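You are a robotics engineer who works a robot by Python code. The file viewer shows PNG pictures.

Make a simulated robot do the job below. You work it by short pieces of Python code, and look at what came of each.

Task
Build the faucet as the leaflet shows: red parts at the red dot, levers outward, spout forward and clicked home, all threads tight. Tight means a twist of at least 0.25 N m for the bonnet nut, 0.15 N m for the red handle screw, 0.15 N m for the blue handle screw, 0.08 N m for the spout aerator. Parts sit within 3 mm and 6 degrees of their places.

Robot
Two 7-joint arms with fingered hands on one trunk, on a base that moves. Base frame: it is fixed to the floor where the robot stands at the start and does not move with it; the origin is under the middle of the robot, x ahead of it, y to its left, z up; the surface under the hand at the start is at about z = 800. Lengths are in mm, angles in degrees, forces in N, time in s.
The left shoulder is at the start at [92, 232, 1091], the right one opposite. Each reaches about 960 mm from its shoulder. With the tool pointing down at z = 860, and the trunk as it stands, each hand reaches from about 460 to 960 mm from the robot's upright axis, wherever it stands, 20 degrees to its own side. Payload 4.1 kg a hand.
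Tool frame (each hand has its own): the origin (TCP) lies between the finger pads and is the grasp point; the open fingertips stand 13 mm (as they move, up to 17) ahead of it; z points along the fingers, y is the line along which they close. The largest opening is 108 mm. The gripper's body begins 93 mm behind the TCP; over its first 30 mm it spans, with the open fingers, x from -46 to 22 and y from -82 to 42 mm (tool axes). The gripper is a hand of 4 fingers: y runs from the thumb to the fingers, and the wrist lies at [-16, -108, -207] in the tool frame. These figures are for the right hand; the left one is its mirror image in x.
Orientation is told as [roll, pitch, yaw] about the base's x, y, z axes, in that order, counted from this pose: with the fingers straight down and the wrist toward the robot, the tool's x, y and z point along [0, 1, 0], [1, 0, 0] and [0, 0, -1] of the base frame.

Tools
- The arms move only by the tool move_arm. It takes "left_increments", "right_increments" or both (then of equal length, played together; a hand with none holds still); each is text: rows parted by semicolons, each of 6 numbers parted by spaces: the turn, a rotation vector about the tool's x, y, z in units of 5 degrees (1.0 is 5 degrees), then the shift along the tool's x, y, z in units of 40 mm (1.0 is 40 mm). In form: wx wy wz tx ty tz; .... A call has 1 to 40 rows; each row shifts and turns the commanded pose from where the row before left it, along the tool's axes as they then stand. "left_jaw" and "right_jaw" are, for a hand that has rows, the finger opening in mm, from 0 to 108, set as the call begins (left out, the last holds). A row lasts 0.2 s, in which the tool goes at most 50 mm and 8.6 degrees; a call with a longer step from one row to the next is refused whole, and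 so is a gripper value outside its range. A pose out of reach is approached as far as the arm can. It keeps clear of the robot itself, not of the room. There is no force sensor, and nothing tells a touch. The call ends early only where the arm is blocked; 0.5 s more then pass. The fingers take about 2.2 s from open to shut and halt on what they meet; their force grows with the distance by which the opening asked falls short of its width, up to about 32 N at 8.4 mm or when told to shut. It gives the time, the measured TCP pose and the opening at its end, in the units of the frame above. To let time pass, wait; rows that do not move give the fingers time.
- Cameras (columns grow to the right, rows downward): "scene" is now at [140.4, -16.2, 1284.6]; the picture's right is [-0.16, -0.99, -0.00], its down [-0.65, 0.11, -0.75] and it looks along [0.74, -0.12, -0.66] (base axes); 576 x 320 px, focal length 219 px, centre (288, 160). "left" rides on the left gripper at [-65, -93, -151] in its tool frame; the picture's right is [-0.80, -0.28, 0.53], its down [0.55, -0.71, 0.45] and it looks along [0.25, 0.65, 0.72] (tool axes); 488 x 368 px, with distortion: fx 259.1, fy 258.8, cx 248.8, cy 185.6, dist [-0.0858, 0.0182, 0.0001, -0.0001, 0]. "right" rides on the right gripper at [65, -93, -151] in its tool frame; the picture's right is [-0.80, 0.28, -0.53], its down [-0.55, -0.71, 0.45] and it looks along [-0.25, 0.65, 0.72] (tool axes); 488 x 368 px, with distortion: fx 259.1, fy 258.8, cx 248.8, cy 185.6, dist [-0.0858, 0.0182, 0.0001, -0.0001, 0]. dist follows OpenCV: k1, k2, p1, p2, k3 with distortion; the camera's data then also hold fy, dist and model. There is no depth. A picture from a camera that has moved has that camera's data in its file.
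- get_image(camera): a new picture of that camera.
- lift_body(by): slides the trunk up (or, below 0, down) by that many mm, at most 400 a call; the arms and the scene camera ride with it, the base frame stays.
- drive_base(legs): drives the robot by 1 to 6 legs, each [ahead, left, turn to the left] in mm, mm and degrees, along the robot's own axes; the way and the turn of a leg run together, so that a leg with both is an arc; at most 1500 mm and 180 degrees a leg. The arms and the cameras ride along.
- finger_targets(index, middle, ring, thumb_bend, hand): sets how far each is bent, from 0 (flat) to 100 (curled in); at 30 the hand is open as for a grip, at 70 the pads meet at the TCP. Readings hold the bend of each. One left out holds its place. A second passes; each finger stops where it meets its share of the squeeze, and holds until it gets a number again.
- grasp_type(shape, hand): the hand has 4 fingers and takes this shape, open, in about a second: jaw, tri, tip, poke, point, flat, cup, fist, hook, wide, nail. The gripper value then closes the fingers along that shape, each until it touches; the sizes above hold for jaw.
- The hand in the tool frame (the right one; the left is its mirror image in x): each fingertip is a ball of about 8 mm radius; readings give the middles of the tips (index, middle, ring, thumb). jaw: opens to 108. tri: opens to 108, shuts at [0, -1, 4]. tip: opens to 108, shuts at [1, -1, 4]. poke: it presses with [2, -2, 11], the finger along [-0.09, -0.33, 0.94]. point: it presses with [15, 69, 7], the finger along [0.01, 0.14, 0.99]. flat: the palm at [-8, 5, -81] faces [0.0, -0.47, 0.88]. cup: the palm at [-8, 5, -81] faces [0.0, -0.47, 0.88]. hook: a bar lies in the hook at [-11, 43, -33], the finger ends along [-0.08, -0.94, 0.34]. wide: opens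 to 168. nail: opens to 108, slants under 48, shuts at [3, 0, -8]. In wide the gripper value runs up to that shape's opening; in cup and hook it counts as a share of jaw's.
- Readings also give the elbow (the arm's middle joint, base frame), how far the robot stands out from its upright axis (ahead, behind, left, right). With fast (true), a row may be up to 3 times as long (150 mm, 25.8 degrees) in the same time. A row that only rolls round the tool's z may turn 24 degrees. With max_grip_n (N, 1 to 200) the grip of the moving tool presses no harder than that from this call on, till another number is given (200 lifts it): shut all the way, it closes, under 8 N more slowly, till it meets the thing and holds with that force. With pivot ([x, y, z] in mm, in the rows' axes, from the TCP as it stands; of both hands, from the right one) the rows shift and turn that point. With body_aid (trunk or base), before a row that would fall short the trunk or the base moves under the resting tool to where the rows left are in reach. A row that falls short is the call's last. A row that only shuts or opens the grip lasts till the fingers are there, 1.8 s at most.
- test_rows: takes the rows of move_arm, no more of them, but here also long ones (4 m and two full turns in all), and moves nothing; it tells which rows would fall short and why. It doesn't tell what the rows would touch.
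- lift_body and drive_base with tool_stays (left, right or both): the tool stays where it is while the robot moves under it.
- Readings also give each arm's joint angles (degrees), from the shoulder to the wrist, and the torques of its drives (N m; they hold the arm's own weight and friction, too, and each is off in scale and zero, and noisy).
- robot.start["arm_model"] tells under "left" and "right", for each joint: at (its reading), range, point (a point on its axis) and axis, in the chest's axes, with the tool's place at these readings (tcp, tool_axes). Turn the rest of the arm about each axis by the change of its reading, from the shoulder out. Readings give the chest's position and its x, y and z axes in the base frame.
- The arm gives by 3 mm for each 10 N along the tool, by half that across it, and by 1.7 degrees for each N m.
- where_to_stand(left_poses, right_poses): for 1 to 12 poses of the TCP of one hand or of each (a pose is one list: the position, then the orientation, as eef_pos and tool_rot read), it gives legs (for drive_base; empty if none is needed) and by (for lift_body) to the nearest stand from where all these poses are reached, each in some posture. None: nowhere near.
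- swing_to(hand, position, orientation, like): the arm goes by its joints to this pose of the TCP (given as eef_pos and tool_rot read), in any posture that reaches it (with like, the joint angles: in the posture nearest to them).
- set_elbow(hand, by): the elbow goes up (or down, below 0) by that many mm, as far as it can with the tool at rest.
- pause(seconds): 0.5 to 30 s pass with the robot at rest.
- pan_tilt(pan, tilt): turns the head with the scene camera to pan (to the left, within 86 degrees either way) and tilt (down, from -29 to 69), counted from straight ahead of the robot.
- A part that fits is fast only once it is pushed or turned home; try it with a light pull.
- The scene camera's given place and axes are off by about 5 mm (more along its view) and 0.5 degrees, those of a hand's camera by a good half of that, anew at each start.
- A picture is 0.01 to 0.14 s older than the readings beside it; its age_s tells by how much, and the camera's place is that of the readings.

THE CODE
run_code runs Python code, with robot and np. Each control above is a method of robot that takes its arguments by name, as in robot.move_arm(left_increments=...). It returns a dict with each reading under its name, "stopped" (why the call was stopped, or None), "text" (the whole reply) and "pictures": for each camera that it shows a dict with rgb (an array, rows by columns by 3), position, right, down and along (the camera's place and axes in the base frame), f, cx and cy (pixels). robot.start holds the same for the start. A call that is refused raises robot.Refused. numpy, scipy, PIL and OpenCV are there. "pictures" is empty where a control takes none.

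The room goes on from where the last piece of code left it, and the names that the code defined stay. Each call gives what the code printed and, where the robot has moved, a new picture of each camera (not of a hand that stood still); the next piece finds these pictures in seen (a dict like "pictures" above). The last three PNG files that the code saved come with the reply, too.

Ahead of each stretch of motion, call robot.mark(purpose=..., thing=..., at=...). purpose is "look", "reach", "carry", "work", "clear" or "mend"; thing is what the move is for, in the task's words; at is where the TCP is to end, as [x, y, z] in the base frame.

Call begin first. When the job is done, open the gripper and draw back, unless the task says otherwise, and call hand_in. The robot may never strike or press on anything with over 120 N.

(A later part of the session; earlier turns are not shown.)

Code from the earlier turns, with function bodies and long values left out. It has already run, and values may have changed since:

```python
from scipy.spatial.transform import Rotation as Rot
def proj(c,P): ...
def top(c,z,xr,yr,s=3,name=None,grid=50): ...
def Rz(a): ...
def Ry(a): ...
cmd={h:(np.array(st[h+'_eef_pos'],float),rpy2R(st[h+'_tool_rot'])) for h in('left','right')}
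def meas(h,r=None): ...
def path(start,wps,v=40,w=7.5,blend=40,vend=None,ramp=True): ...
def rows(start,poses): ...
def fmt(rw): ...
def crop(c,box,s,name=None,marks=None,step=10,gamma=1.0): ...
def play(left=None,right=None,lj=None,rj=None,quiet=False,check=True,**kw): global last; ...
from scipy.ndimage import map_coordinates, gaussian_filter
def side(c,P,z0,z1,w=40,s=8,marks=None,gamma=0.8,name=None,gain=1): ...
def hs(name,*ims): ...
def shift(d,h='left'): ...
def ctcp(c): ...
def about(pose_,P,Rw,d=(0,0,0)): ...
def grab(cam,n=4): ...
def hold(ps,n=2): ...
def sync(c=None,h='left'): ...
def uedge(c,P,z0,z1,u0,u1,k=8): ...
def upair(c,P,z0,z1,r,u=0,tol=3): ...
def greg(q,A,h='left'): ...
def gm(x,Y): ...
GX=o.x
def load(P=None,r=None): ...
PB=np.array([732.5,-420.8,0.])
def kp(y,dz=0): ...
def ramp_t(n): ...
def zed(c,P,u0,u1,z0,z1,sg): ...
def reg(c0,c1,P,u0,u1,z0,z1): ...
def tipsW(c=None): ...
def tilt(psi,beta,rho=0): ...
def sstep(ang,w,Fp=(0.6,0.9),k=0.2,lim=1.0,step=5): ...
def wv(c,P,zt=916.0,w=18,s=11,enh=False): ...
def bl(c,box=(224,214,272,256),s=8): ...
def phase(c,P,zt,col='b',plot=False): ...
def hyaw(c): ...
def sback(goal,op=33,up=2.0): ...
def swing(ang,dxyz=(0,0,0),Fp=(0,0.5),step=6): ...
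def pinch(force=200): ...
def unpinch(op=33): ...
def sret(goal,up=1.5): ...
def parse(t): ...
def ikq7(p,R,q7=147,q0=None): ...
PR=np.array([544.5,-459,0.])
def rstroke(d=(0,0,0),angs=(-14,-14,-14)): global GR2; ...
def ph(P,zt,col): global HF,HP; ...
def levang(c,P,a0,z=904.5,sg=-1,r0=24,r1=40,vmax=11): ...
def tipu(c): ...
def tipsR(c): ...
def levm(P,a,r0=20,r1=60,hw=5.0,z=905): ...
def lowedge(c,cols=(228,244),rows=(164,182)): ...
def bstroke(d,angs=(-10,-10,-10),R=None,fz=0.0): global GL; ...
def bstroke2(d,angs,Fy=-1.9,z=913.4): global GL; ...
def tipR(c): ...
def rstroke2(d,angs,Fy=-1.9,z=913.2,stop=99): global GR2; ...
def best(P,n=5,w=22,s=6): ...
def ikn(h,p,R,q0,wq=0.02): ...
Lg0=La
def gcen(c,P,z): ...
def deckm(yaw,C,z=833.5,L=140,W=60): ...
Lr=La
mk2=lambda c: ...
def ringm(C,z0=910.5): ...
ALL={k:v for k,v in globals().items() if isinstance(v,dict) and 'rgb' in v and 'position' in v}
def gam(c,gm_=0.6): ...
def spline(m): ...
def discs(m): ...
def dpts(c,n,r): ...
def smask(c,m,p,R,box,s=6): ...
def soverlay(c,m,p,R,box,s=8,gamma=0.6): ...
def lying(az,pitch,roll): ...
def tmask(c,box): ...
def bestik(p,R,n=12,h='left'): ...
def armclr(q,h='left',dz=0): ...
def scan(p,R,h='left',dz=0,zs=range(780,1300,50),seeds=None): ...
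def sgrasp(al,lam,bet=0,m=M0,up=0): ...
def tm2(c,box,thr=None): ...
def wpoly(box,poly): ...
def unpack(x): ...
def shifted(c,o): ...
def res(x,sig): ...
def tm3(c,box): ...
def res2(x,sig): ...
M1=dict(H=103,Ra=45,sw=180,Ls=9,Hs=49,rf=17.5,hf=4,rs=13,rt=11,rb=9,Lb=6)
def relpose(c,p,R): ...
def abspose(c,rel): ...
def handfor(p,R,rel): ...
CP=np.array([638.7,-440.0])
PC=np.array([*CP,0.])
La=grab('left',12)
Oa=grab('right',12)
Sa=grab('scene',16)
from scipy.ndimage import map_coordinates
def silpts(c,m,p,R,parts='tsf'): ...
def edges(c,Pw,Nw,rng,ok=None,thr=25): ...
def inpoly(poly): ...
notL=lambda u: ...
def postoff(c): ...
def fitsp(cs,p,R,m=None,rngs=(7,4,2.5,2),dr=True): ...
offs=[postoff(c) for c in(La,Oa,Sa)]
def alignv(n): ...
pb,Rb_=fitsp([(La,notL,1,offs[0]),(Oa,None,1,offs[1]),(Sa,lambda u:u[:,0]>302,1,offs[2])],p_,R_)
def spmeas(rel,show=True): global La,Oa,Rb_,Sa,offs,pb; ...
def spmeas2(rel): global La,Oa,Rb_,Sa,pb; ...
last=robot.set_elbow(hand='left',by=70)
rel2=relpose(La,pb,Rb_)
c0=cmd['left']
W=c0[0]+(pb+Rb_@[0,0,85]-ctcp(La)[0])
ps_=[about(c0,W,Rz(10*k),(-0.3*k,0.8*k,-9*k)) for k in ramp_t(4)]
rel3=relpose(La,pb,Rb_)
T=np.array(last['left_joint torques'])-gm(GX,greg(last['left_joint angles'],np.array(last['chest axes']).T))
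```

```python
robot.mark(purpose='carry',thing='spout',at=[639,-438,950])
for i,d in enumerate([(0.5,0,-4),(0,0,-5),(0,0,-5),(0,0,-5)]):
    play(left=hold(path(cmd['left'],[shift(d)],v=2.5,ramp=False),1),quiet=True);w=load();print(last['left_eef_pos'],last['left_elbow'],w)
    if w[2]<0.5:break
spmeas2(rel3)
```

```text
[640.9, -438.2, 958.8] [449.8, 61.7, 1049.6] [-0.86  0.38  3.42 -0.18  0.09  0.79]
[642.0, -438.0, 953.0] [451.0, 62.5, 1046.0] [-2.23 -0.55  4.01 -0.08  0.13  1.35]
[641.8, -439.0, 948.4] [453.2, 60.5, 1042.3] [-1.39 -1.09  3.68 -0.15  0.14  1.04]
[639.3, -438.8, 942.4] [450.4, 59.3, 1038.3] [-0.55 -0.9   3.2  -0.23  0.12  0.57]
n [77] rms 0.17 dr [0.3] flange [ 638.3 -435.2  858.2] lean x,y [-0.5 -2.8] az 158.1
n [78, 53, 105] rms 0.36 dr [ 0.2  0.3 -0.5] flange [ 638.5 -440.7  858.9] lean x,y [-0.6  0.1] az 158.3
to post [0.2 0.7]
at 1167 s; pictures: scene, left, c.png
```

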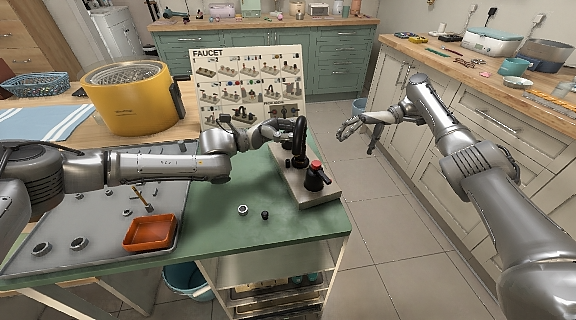

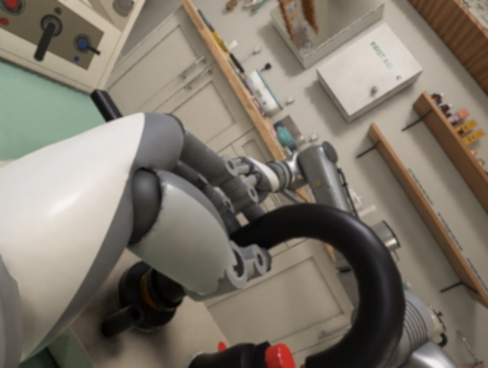

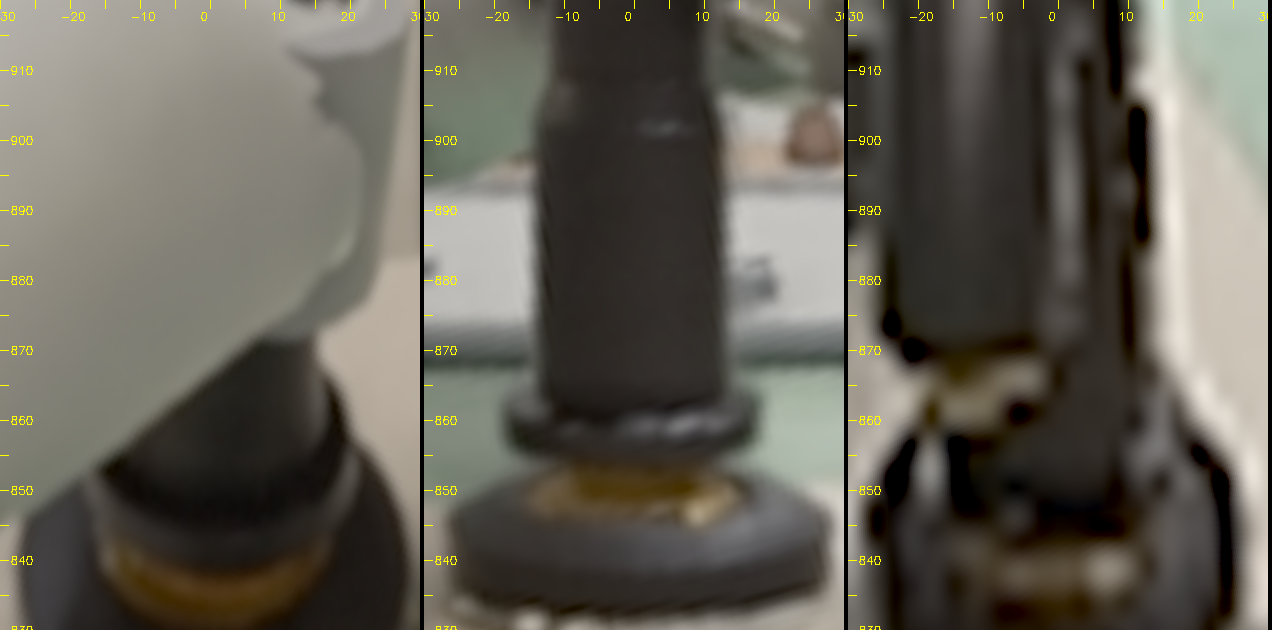

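```python
for i in range(4):
    play(left=hold([shift((0,0,-2.2))],1),quiet=True);w=load();print(last['left_eef_pos'],w)
    if w[2]<1.5:break
spmeas2(rel3)
hs('a.png',crop(Oa,(170,0,330,150),5,step=10,gamma=0.7))
```

```text
[639.8, -439.2, 941.1] [-2.32 -0.16  4.44 -0.08  0.12  1.37]
[640.4, -438.5, 939.3] [-1.85  0.4   3.99 -0.04  0.12  1.06]
[641.3, -438.1, 938.1] [ 1.15 -0.84  0.04 -0.27  0.11  0.12]
n [73] rms 0.19 dr [0.3] flange [ 636.8 -434.1  850.2] lean x,y [ 1.6 -3.6] az 157.9
n [75, 64, 104] rms 0.33 dr [ 0.2  0.4 -0.6] flange [ 639.2 -442.6  852.2] lean x,y [0.2 0.8] az 158.4
to post [-0.5  2.6]
at 1170 s; pictures: scene, left, c.png, a.png
```

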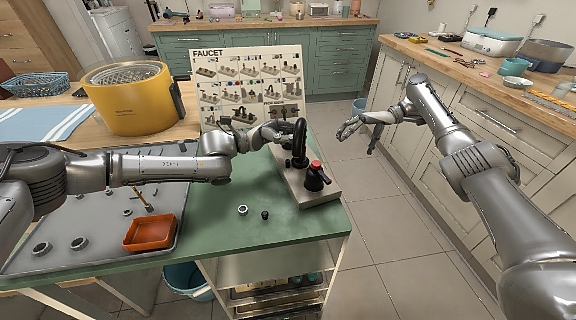

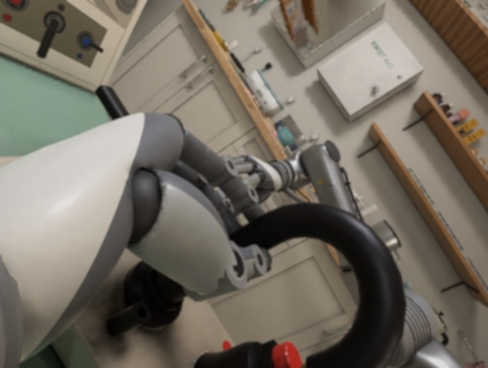

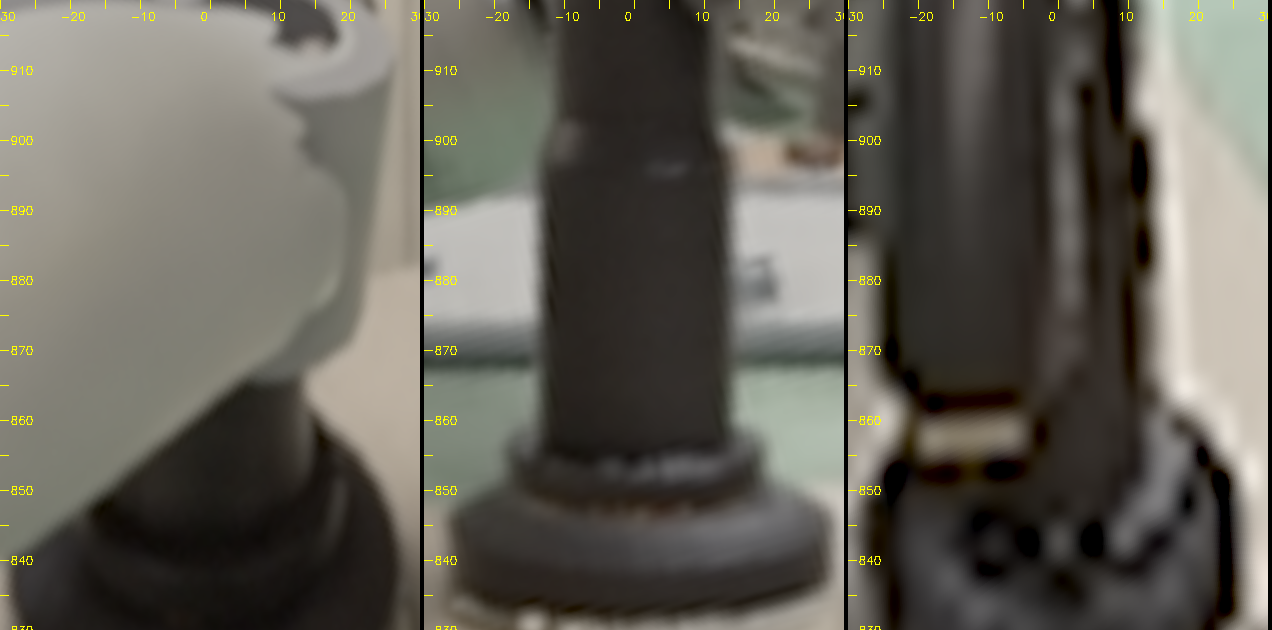

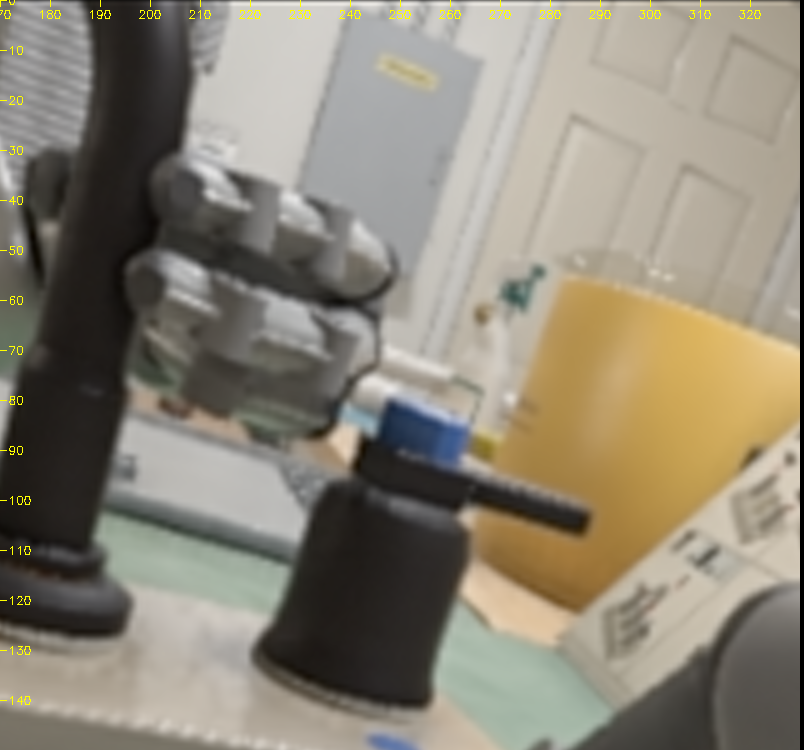

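```python
ZF=852.0
def topgrip(az,dz=0,al=68,bet=10):
    a=np.radians(al);P=np.r_[CP,ZF]+Rz(az)@[45*(1-np.cos(a)),0,103+45*np.sin(a)+1.5+dz];R=tilt(az+90-360,bet);return (P-R@[0,-0.5,3.3],R)
s=(meas('left')[0],cmd['left'][1]);back=-s[1][:,2]
wps=[(s[0]+back*42+[0,0,14],s[1]),(s[0]+back*45+[0,0,105],tilt(-55,60)),(topgrip(158.3,45)[0],tilt(-105,15)),topgrip(158.3,14)]
full=path(s,wps,v=34,blend=30);print(len(full))
seq=wps+[topgrip(a) for a in(158.3,190,220,250,281.4)]
print(robot.test_rows(left_increments=fmt(rows(s,seq)))['text'])
for a in(158.3,220,281.4): print(a,topgrip(a)[0].round(),bestik(*topgrip(a),n=12))
```

```text
19
left hand would fall short: row 9 (row 9: joint 3, 7 at its end (1 is at the shoulder); short by 16.0 mm and 33.0 degrees; another posture of the arm reaches the last pose; with body_aid the robot looks for a place from which the rows are in reach)
left fingertips at the last pose, as now bent (base frame): [[660.0, -474.0, 997.0], [657.0, -453.0, 993.0], [631.0, -430.0, 1065.0], [626.0, -472.0, 998.0]]
158.3 [ 613. -430. 1001.] [(33, [104, 20, -96, 44, -25, 82, 108], [465, -112, 1176]), (31, [100, 21, -65, 61, 129, -84, -45], [469, -100, 1165]), (11, [85, 9, -30, 63, 96, -104, -36], [471, -135, 1063])]
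220 [ 618. -458. 1001.] [(47, [94, 31, -66, 97, 82, -62, 42], [471, -24, 1141]), (16, [129, 28, -131, 84, -3, 23, 154], [395, -96, 1331]), (9, [69, -3, -19, 92, 44, -106, 21], [435, -175, 946])]
281.4 [ 645. -467. 1001.] [(41, [114, 24, -91, 95, 75, -74, 115], [441, -108, 1251]), (39, [113, 22, -84, 71, -101, 76, -89], [444, -119, 1241]), (17, [94, 17, -65, 93, 56, -98, 104], [474, -110, 1117])]
at 1170 s; pictures: scene
```

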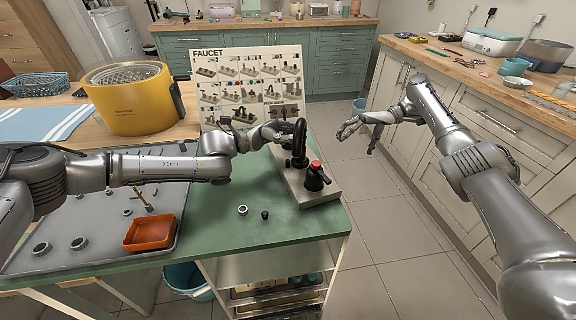

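```python
for ps1,ps2 in[(-25,-25),(-20,-15),(-15,-5)]:
    wps=[(s[0]+back*42+[0,0,14],s[1]),(s[0]+back*45+[0,0,105],tilt(ps1,45)),(np.array([635,-420,1055.]),tilt(ps2-10,5)),(topgrip(158.3,45)[0],tilt(-100,8)),topgrip(158.3,14)]
    seq=wps+[topgrip(a) for a in(158.3,190,220,250,281.4)]
    print(ps1,ps2,robot.test_rows(left_increments=fmt(rows(s,seq)))['text'][:230])
```

```text
-25 -25 left hand would fall short: row 10 (row 10: joint 3, 7 at its end (1 is at the shoulder); short by 16.0 mm and 33.0 degrees; another posture of the arm reaches the last pose; with body_aid the robot looks for a place from which th
-20 -15 left hand would fall short: row 3, 10 (row 3: joint 3, 7 at its end (1 is at the shoulder); short by 3.0 mm and 3.0 degrees; another posture of the arm reaches the last pose; with body_aid the robot looks for a place from which th
-15 -5 every row is in reach
left fingertips at the last pose, as now bent (base frame): [[660.0, -474.0, 997.0], [657.0, -453.0, 993.0], [631.0, -430.0, 1065.0], [626.0, -472.0, 998.0]]
at 1170 s; pictures: scene
```

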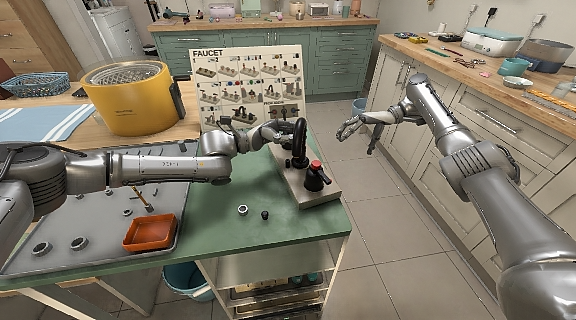

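```python
robot.mark(purpose='clear',thing='spout',at=[662,-400,960])
play(left=hold([shift((0,0,-0.5))],2),lj=36,quiet=True);print(load(),last['left_fingertips'])
O_rest=grab('right',12);sync();s=cmd['left']
wps=[(s[0]+back*42+[0,0,14],s[1]),(s[0]+back*45+[0,0,105],tilt(-10,45)),(np.array([635,-420,1055.]),tilt(-12,5)),(topgrip(158.3,45)[0],tilt(-100,8)),topgrip(158.3,22)]
full=path(s,wps,v=36,w=8,blend=25);print(len(full))
t=robot.test_rows(left_increments=fmt(rows(s,full[:34]+[full[-1]]+[topgrip(a) for a in(158.3,190,220,250,281.4)])))['text'];print(t[:200])
if 'short' not in t:
    robot.mark(purpose='reach',thing='spout',at=topgrip(158.3)[0].round().tolist())
    play(left=hold(full,1));print(last['left_elbow'])
    La=grab('left',12);Oa=grab('right',12);Sa=grab('scene',16)
    pR_,RR_=np.r_[CP,ZF],Rz(158.3)
    hs('a.png',soverlay(La,M1,pR_,RR_,(150,130,488,368),3),soverlay(Oa,M1,pR_,RR_,(110,0,230,140),5))
```

```text
[-2.67  0.85  1.01 -0.18  0.03  1.11] [[-8.8, 25.1, 3.8], [9.0, 26.0, 4.5], [27.3, -7.4, -59.9], [2.5, -27.0, 3.0]]
27
every row is in reach
left fingertips at the last pose, as now bent (base frame): [[671.0, -473.0, 997.0], [668.0, -455.0, 993.0], [629.0, -433.0, 1054.0], [618.0, -472.0, 996.0]]
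left t 1177.5 pos [ 612.1 -432.9 1022.5] rot [-10.0, -0.2, -112.0] err [-0.8  -2.63 -0.97] [-0.19  0.07 -0.3 ] open 34.9 q [102  22 -67  61 132 -84 -45] 
[460.9, -99.4, 1186.9]
at 1178 s; pictures: scene, left, a.png
```

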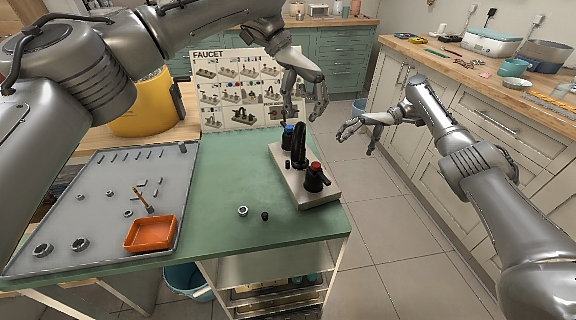

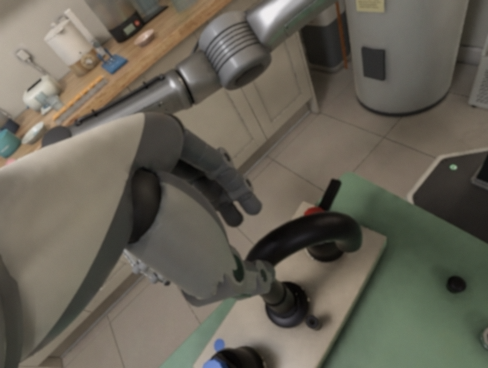

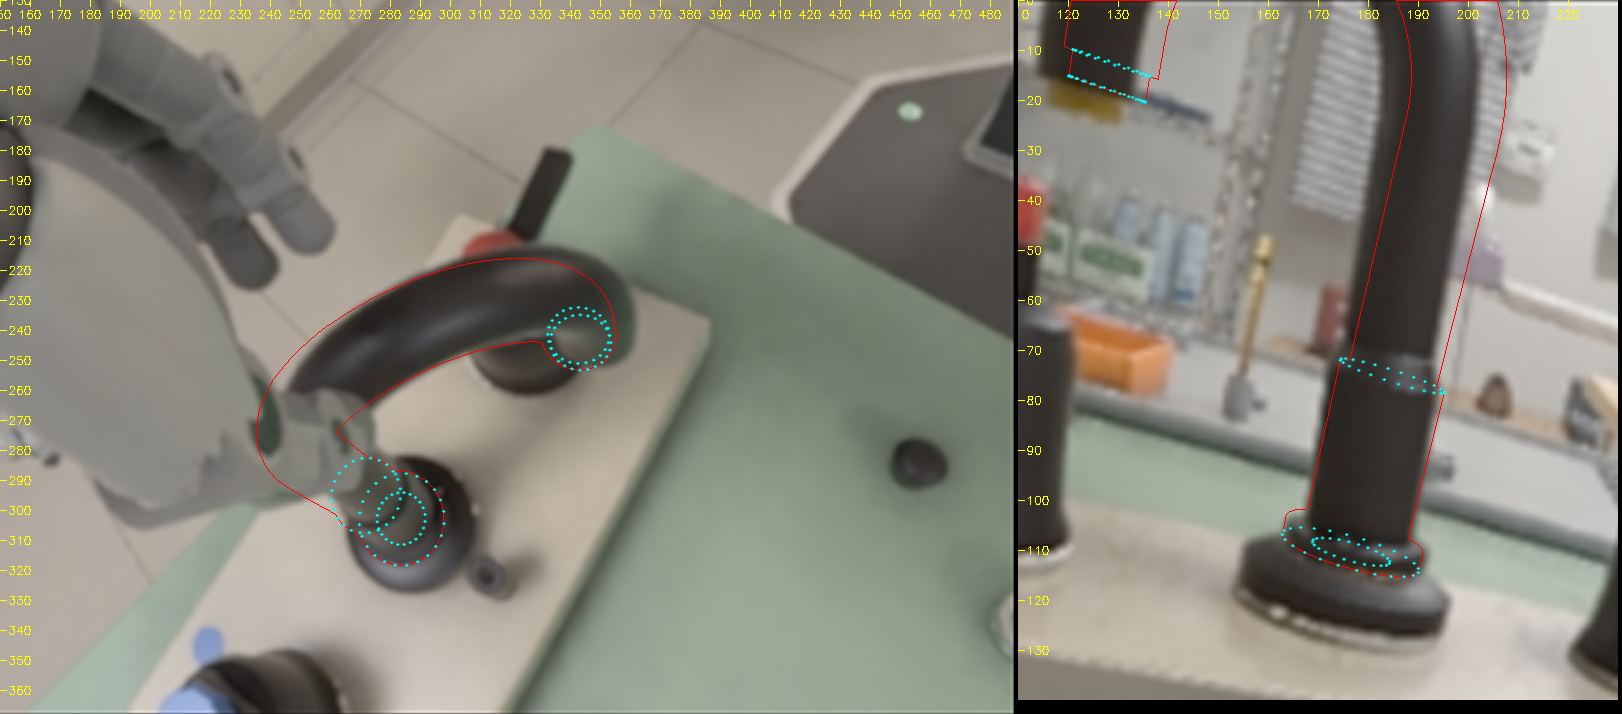

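```python
R_=Rz(158.3)@Ry(3.5);p_=np.r_[CP+[0.8,-0.3],ZF]
HANDL2=[(0,150),(150,105),(200,120),(275,205),(262,228),(240,238),(246,256),(278,258),(282,292),(200,312),(128,250),(0,368)]
notL2=lambda u:(~inpoly(HANDL2)(u))&(u[:,1]<262)&~((u[:,0]>300)&(u[:,0]<338))
pb,Rb_=fitsp([(La,notL2,1,np.zeros(3)),(Oa,None,1,np.zeros(3)),(Sa,None,1,offs[2])],p_,R_,rngs=(5,4,2.5,2))
a=np.radians(68);Pg=pb+Rb_@[45*(1-np.cos(a)),0,103+45*np.sin(a)+1.5];print(Pg,ctcp(La)[0],topgrip(158.3)[0])
az0=np.degrees(np.arctan2(Rb_[1,0],Rb_[0,0]));Rg=tilt(az0+90-360,10)
e=ctcp(La)[0]-cmd['left'][0]
play(left=hold(path(cmd['left'],[(Pg-Rg@[0,-0.5,3.3]-e*0.7,Rg)],v=6),1))
La=grab('left',12);print(tipsW(La)[[0,1,3]])
hs('a.png',soverlay(La,M1,pb,Rb_,(150,130,420,368),3))
```

```text
n [35, 70, 103] rms 0.29 dr [ 0.1  0.4 -0.7] flange [ 639.7 -441.8  855.1] lean x,y [-4.3  2. ] az 157.9
[ 602.72 -426.15  998.45] [ 611.45 -431.09 1022.58] [ 612.9  -430.27 1001.47]
left t 1179.2 pos [ 605.6 -426.9 1001.3] rot [-10.0, -0.2, -112.5] err [ 1.52 -0.64 -1.02] [-0.19  0.08 -0.35] open 34.9 q [102  24 -69  65 133 -81 -45] 
[[ 585.36 -445.92  999.2 ]
 [ 601.67 -453.65  995.53]
 [ 615.72 -402.11  998.08]]
at 1179 s; pictures: scene, left, a.png
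```

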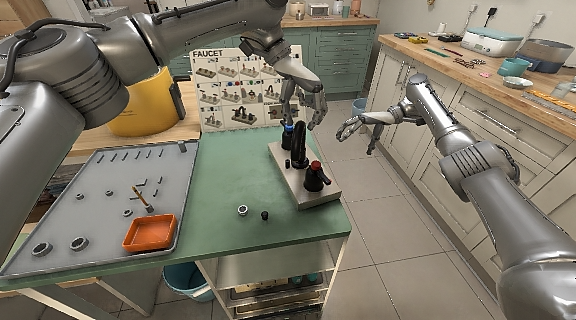

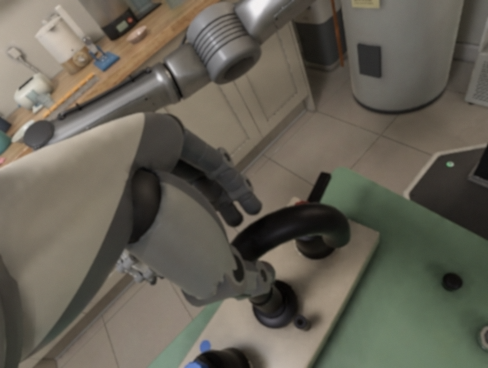

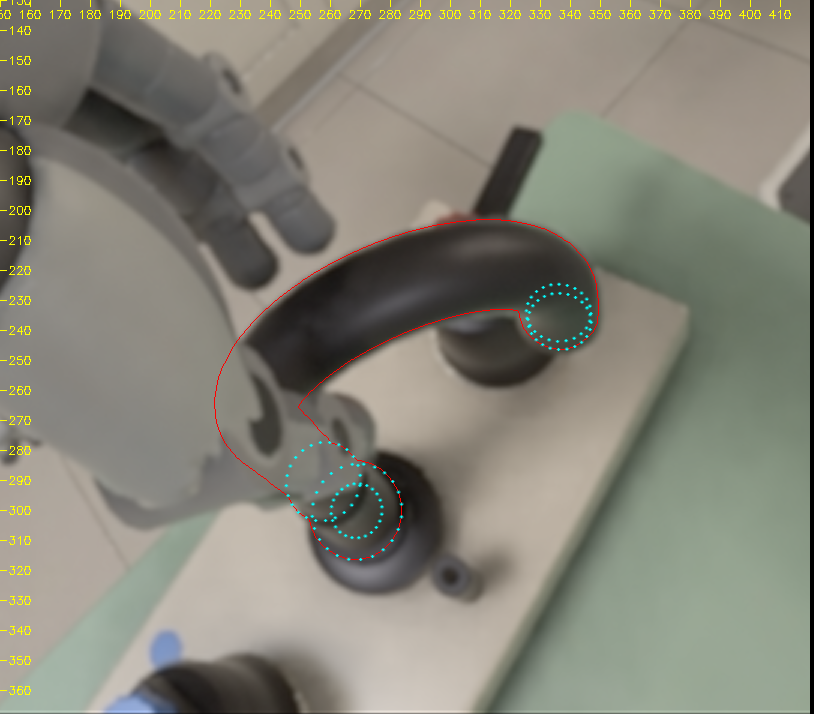

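```python
robot.mark(purpose='work',thing='spout',at=topgrip(281.4)[0].round().tolist())
play(left=hold([cmd['left']],1),lj=0,max_grip_n=16);print(load(),last['left_fingertips'])
La=grab('left',12);Oa=grab('right',12);Sa=grab('scene',12)
HANDL3=[(0,150),(150,105),(200,120),(275,205),(262,222),(234,238),(272,243),(278,275),(200,308),(128,250),(0,368)]
notL3=lambda u:(~inpoly(HANDL3)(u))&(u[:,1]<262)&~((u[:,0]>292)&(u[:,0]<330)&(u[:,1]>222))
pb,Rb_=fitsp([(La,notL3,1,np.zeros(3)),(Oa,None,1,np.zeros(3)),(Sa,None,1,offs[2])],pb,Rb_,rngs=(4,2.5,2))
rel4=relpose(La,pb,Rb_);e4=ctcp(La)[0]-cmd['left'][0];print(rel4[0],e4)
az0=np.degrees(np.arctan2(Rb_[1,0],Rb_[0,0]));ZS=pb[2]
def sw_pose(az,z=None,d=(0,0,0)): g=handfor(np.r_[CP+[0.5,-0.5],ZS if z is None else z],Rz(az),rel4);return (g[0]-e4+d,g[1])
ps_=path(cmd['left'],[sw_pose(az0+3)],v=5,ramp=False)+[sw_pose(a) for a in np.linspace(az0+3,200,7)[1:]]
play(left=hold(ps_,1));print(load(),last['left_elbow'])
La=grab('left',12);Oa=grab('right',12);Sa=grab('scene',12)
pb,Rb_=fitsp([(La,notL3,1,np.zeros(3)),(Oa,None,1,np.zeros(3)),(Sa,None,1,offs[2])],*abspose(La,rel4),rngs=(5,4,2.5,2))
hs('a.png',soverlay(La,M1,pb,Rb_,(150,130,420,368),3),soverlay(Oa,M1,pb,Rb_,(90,0,230,140),5))
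```

```text
left t 1181.7 pos [ 605.1 -426.9 1001.3] rot [-9.9, -0.2, -112.5] err [ 1.02 -0.64 -1.02] [-0.22 -0.02 -0.35] open 16.1 q [102  24 -69  66 133 -80 -45] 
[ 0.04  0.51 -2.39 -0.06  0.01  0.04] [[-9.2, 15.9, 3.4], [10.8, 13.4, 3.8], [26.9, -4.5, -71.4], [-0.2, -16.9, 2.8]]
n [24, 73, 102] rms 0.36 dr [ 0.2  0.4 -0.7] flange [ 640.  -441.9  853.1] lean x,y [-4.5  2.1] az 157.4
[ 64.5    0.33 137.9 ] [-0.69  0.   -2.28]
left t 1184.2 pos [ 614.  -452.4 1003.6] rot [-14.9, 0.0, -70.2] err [-0.68 -2.48 -1.61] [-0.21 -0.06 -0.18] open 16.5 q [108  33 -84  85 126 -48   1] 
[ 1.33  0.72 -2.8  -0.02 -0.04  0.1 ] [447.8, -37.1, 1230.5]
n [29, 64, 131] rms 0.29 dr [0.3 0.4 0.4] flange [ 639.6 -440.8  852.8] lean x,y [-0.6 -0.2] az -160.2
at 1184 s; pictures: scene, left, a.png
```

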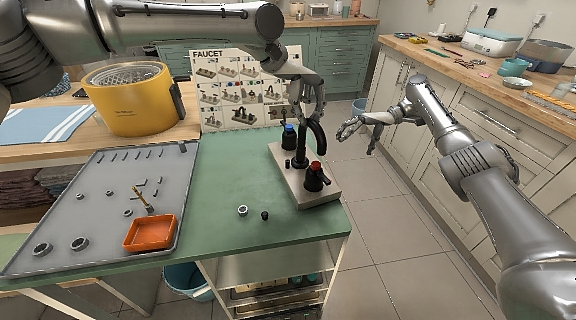

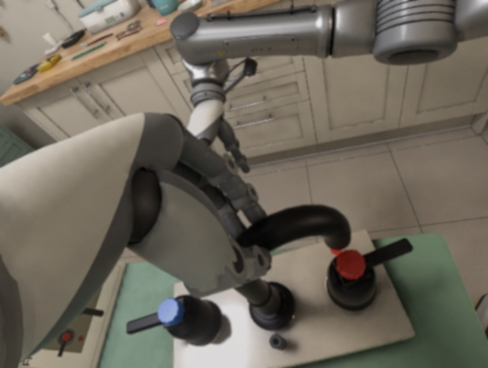

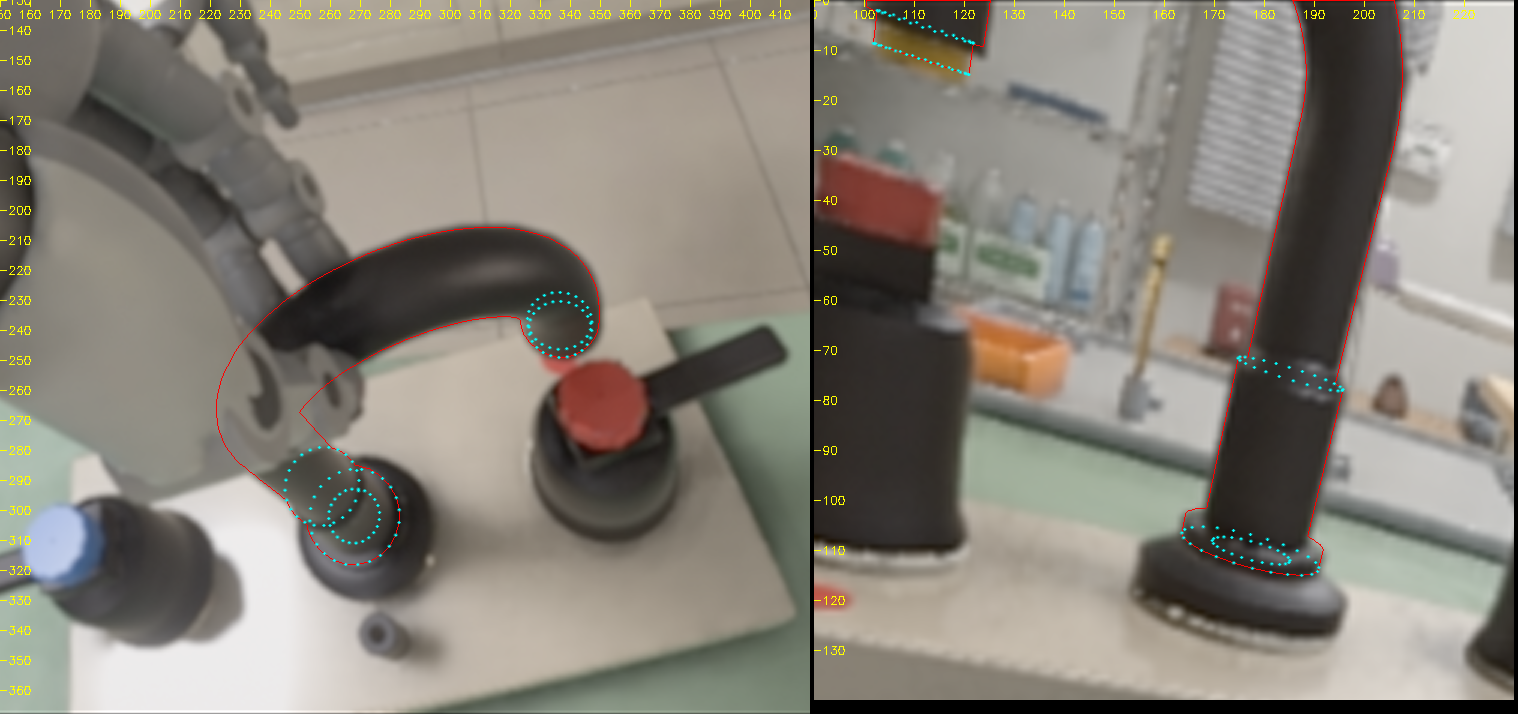

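```python
Ltop=grab('left',24)
def lineang(c,A,a0,r0,r1,v0,v1,z,sg):
    """edge along direction a0 from point A, searched between lateral offsets v0..v1; sg=+1: brighter toward larger v"""
    e=np.array([np.cos(np.radians(a0)),np.sin(np.radians(a0))]);n=np.array([-e[1],e[0]]);rs=np.arange(r0,r1,1.);vs=np.arange(v0,v1,0.1)
    W=np.array(A[:2])+rs[:,None,None]*e+vs[None,:,None]*n;uv=proj(c,np.dstack([W,np.full(W.shape[:2],z)])).astype(np.float32)-0.5
    g=map_coordinates(np.asarray(c['rgb'],np.float32).sum(2),[uv[...,1],uv[...,0]],order=3,mode='nearest');d=np.gradient(gaussian_filter(g,(0,3)),axis=1);d=abs(d) if sg==0 else d*sg
    i=d.argmax(1);w=np.where((abs(vs[None]-vs[i][:,None])<1.8)&(d>0.4*d.max(1,keepdims=True)),d,0);v=(w*vs).sum(1)/w.sum(1);ok=np.ones(len(v),bool)
    for _ in range(3): k=np.polyfit(rs[ok],v[ok],1);ok=abs(v-np.polyval(k,rs))<max(0.3,2*np.std((v-np.polyval(k,rs))[ok]))
    return round(float(a0+np.degrees(np.arctan(k[0]))),1),round(float(np.polyval(k,(r0+r1)/2)),1),round(float(np.std((v-np.polyval(k,rs))[ok])),2)
c=Ltop
print('red',lineang(c,(545,-458.8),194,22,56,1,12,904,1),lineang(c,(545,-458.8),194,22,56,-12,-1,904,-1))
print('blue',lineang(c,(730.8,-421.4),14,22,56,1,12,904,1),lineang(c,(730.8,-421.4),14,22,56,-12,-1,904,-1))
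print('deck back',lineang(c,CP,11.4,-130,20,50,70,833.5,0),'left end',lineang(c,CP,101.4,-55,0,130,150,833.5,0),'right end',lineang(c,CP,101.4,15,55,-150,-130,833.5,0))
pr_=phase(c,PR,917,'r')[2];pb_=phase(c,PB,917,'b')[2];print(pr_,pb_,np.degrees(np.arctan2(*(pb_-pr_)[::-1])))
hs('a.png',top(gam(c,0.7),904.5,(470,810),(-500,-380),3.4,grid=20),top(gam(c,0.7),833.5,(470,810),(-540,-340),3.4,grid=20))
```

```text
red (197.5, 7.2, 0.06) (197.1, -6.7, 0.09)
blue (15.3, 10.3, 0.06) (16.1, -4.4, 0.06)
deck back (11.2, 66.1, 0.1) left end (101.8, 140.9, 0.24) right end (101.5, -136.6, 0.15)
[ 544.7 -455.7] [ 728.4 -419.7] 11.087833655393995
at 1184 s; pictures: a.png
```

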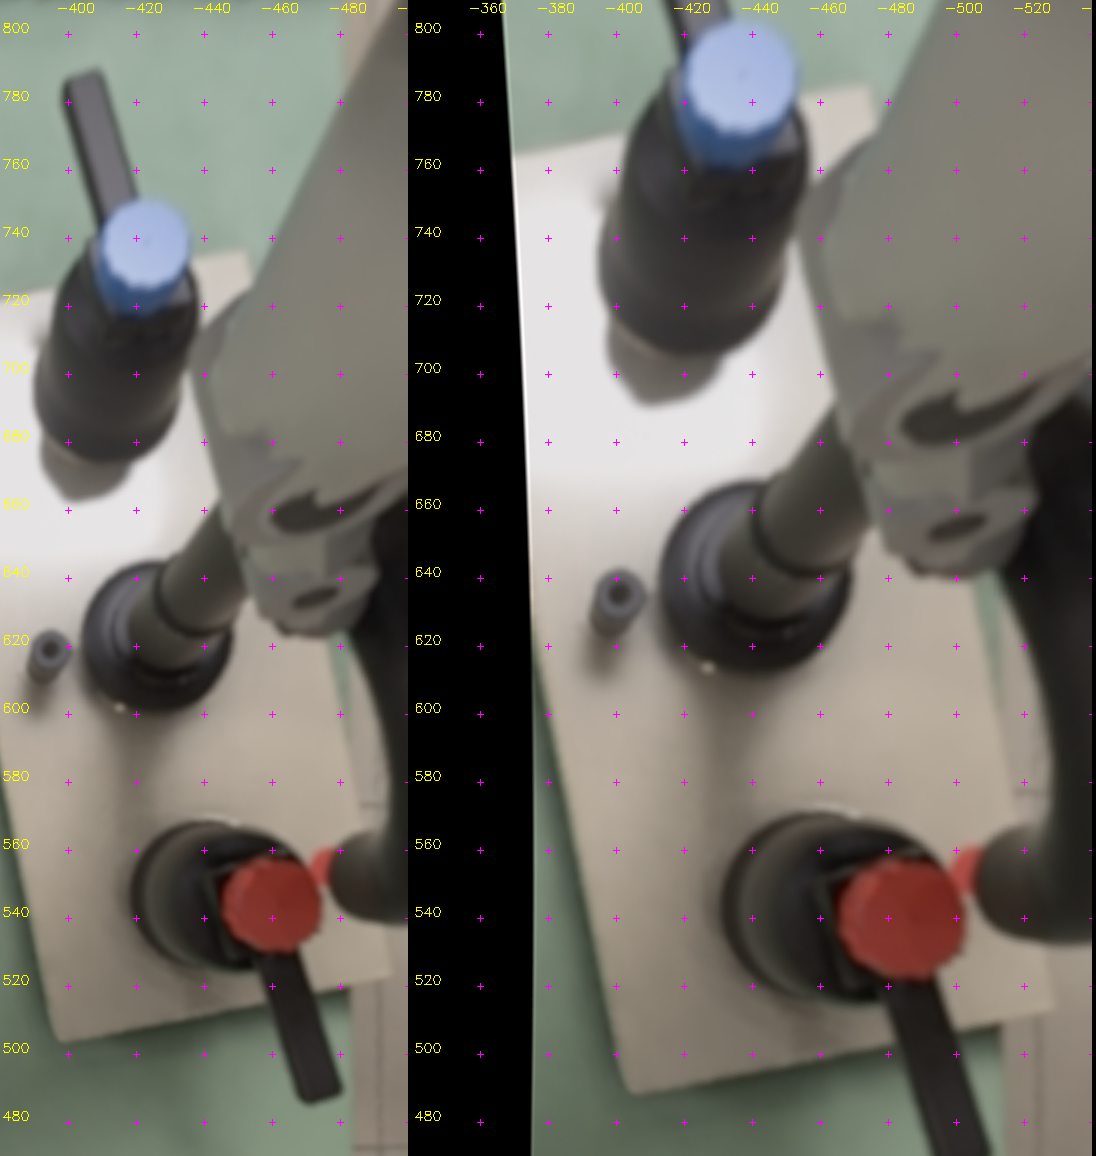

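```python
rel4=relpose(La,pb,Rb_);e4=ctcp(La)[0]-cmd['left'][0];ZS=pb[2]+1.5;az0=np.degrees(np.arctan2(Rb_[1,0],Rb_[0,0]))%360
def levrep(c):
    for nm,P,a in(('red',(545,-458.8),195),('blue',(730.8,-421.4),15)):
        try: print(nm,lineang(c,P,a,22,56,1,13,904,1),lineang(c,P,a,22,56,-13,-1,904,-1))
        except Exception as ex: print(nm,'x')
    for nm,ar in(('back',(11.4,-130,20,55,72)),('front',(11.4,-130,-30,-72,-50)),('left end',(101.4,-55,55,130,150))):
        try: print('deck',nm,lineang(c,CP,*ar,833.5,0))
        except Exception as ex: print(nm,'x')
play(left=hold([sw_pose(a) for a in az0+(240-az0)*ramp_t(6)],1));print(load(),last['left_elbow'])
Ltop2=grab('left',20);levrep(Ltop2)
play(left=hold([sw_pose(a) for a in 240+(281.3-240)*ramp_t(6)],1));print(load(),last['left_elbow'])
La=grab('left',20);Ltop3=La;Oa=grab('right',12);Sa=grab('scene',12);levrep(La)
pb,Rb_=fitsp([(La,notL3,1,np.zeros(3)),(Oa,None,1,np.zeros(3)),(Sa,None,1,offs[2])],*abspose(La,rel4),rngs=(5,4,2.5,2))
hs('a.png',soverlay(La,M1,pb,Rb_,(150,130,420,368),3),soverlay(Oa,M1,pb,Rb_,(130,0,270,140),5))
hs('b.png',*[top(gam(c,0.7),904.5,(470,640),(-530,-380),4,grid=20) for c in(Ltop2,Ltop3)])
```

```text
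left t 1186.2 pos [ 628.3 -463.5 1005.5] rot [-15.5, 0.1, -30.2] err [ 0.26 -0.47 -1.53] [-0.    0.09 -0.2 ] open 11.1 q [ 138   25 -126  100  114  -12   65] 
[-1.28  0.28  0.26  0.01  0.11 -0.01] [357.7, -129.0, 1368.0]
code411:7: RuntimeWarning: invalid value encountered in divide
  i=d.argmax(1);w=np.where((abs(vs[None]-vs[i][:,None])<1.8)&(d>0.4*d.max(1,keepdims=True)),d,0);v=(w*vs).sum(1)/w.sum(1);ok=np.ones(len(v),bool)
red x
blue (27.5, 5.0, 0.99) (24.7, -5.9, 0.87)
deck back (10.9, 64.4, 4.8)
deck front (12.0, -62.6, 0.54)
deck left end (102.2, 142.3, 2.64)
left t 1189.2 pos [ 642.4 -462.5 1011.3] rot [-15.7, 0.5, 10.5] err [-4.39  3.24  4.27] [-0.33  0.42 -0.8 ] open 2.0 q [110  28 -86 100  69 -74 118] 
[ 11.44  -9.46 -12.09   0.05  -0.05   0.22] [450.0, -73.2, 1234.8]
red (181.8, 4.8, 1.66) (190.8, -6.5, 2.79)
blue x
deck back (12.3, 62.9, 2.75)
deck front (8.9, -65.9, 2.62)
deck left end (103.2, 140.0, 6.25)
n [0, 30, 86] rms 0.47 dr [-0.   0.2  0.5] flange [ 639.6 -443.4  854.3] lean x,y [ 2.3 -3.4] az -74.1
at 1189 s; pictures: scene, left, a.png, b.png
```

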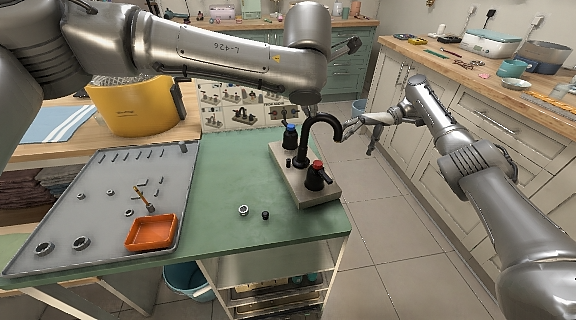

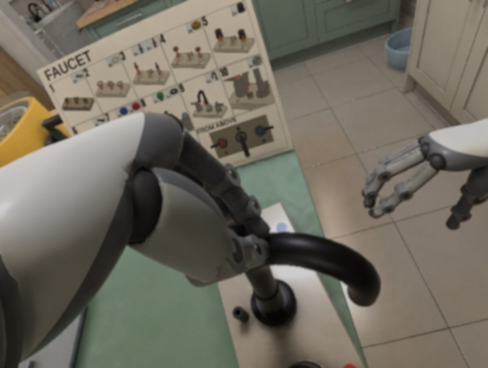

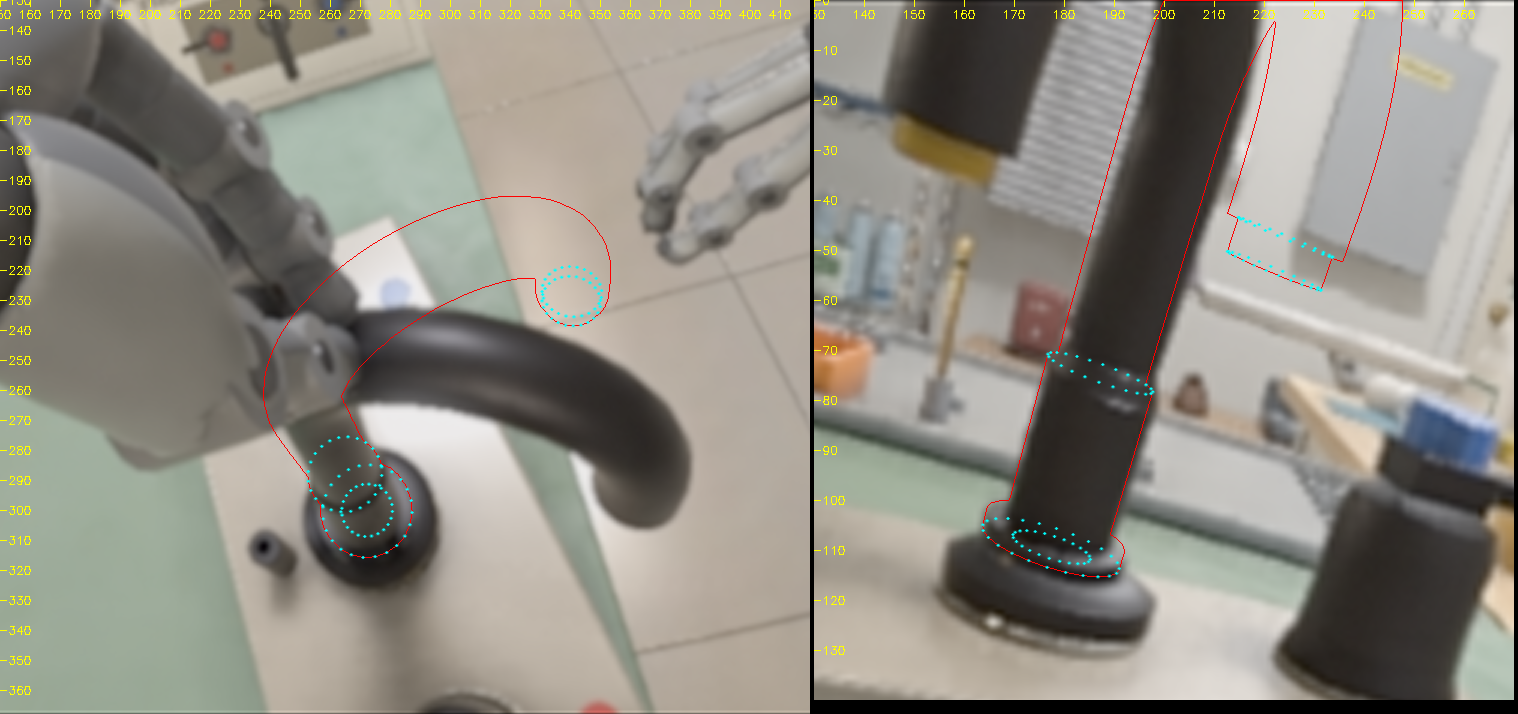

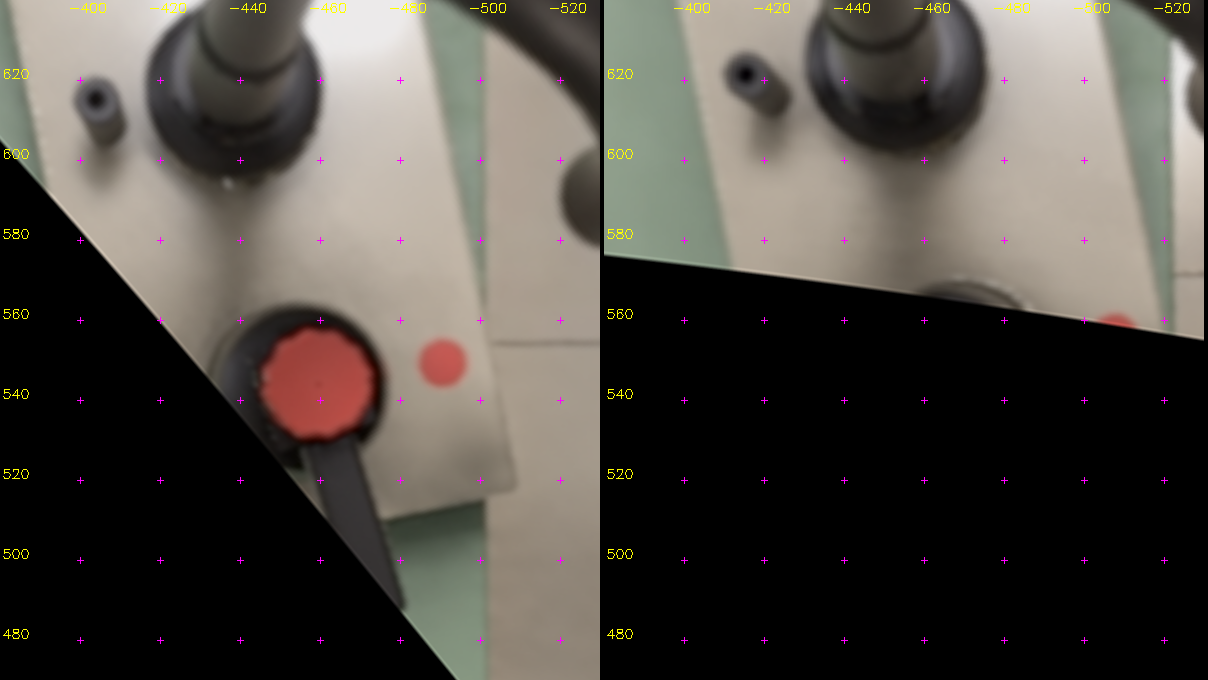

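```python
robot.mark(purpose='mend',thing='spout',at=[635,-465,1025])
O_press=Oa;pm=meas('left')[0]
play(left=hold([(cmd['left'][0]+[-2,2,7],cmd['left'][1]),(cmd['left'][0]+[-4,3,18],cmd['left'][1])],2),lj=36,max_grip_n=200);print(load())
La=grab('left',16);Oa=grab('right',16);Sa=grab('scene',16)
notL4=lambda u:(u[:,0]>282)
p_,R_=np.r_[CP,851],Rz(250)
pb,Rb_=fitsp([(La,notL4,1,np.zeros(3)),(Oa,None,1,np.zeros(3)),(Sa,None,1,offs[2])],p_,R_,rngs=(8,6,4,2.5,2))
hs('a.png',soverlay(La,M1,pb,Rb_,(150,130,420,368),3),soverlay(Oa,M1,pb,Rb_,(130,0,270,140),5))
hs('b.png',*[side(c,PC,825,915,32,7,None,0.5) for c in(O_rest,O_press,Oa)])
```

```text
left t 1190.5 pos [ 641.2 -464.6 1023.4] rot [-15.6, 0.2, 11.0] err [-1.59 -1.86 -1.63] [-0.18  0.15 -0.3 ] open 35.7 q [111  28 -86 100  70 -75 118] 
[-0.4  -0.5  -0.12  0.09  0.02  0.09]
n [2, 66, 98] rms 0.44 dr [-0.1  0.4  0.2] flange [ 639.7 -439.7  852. ] lean x,y [-3.7 -4.2] az -96.7
at 1190 s; pictures: scene, left, a.png, b.png
```

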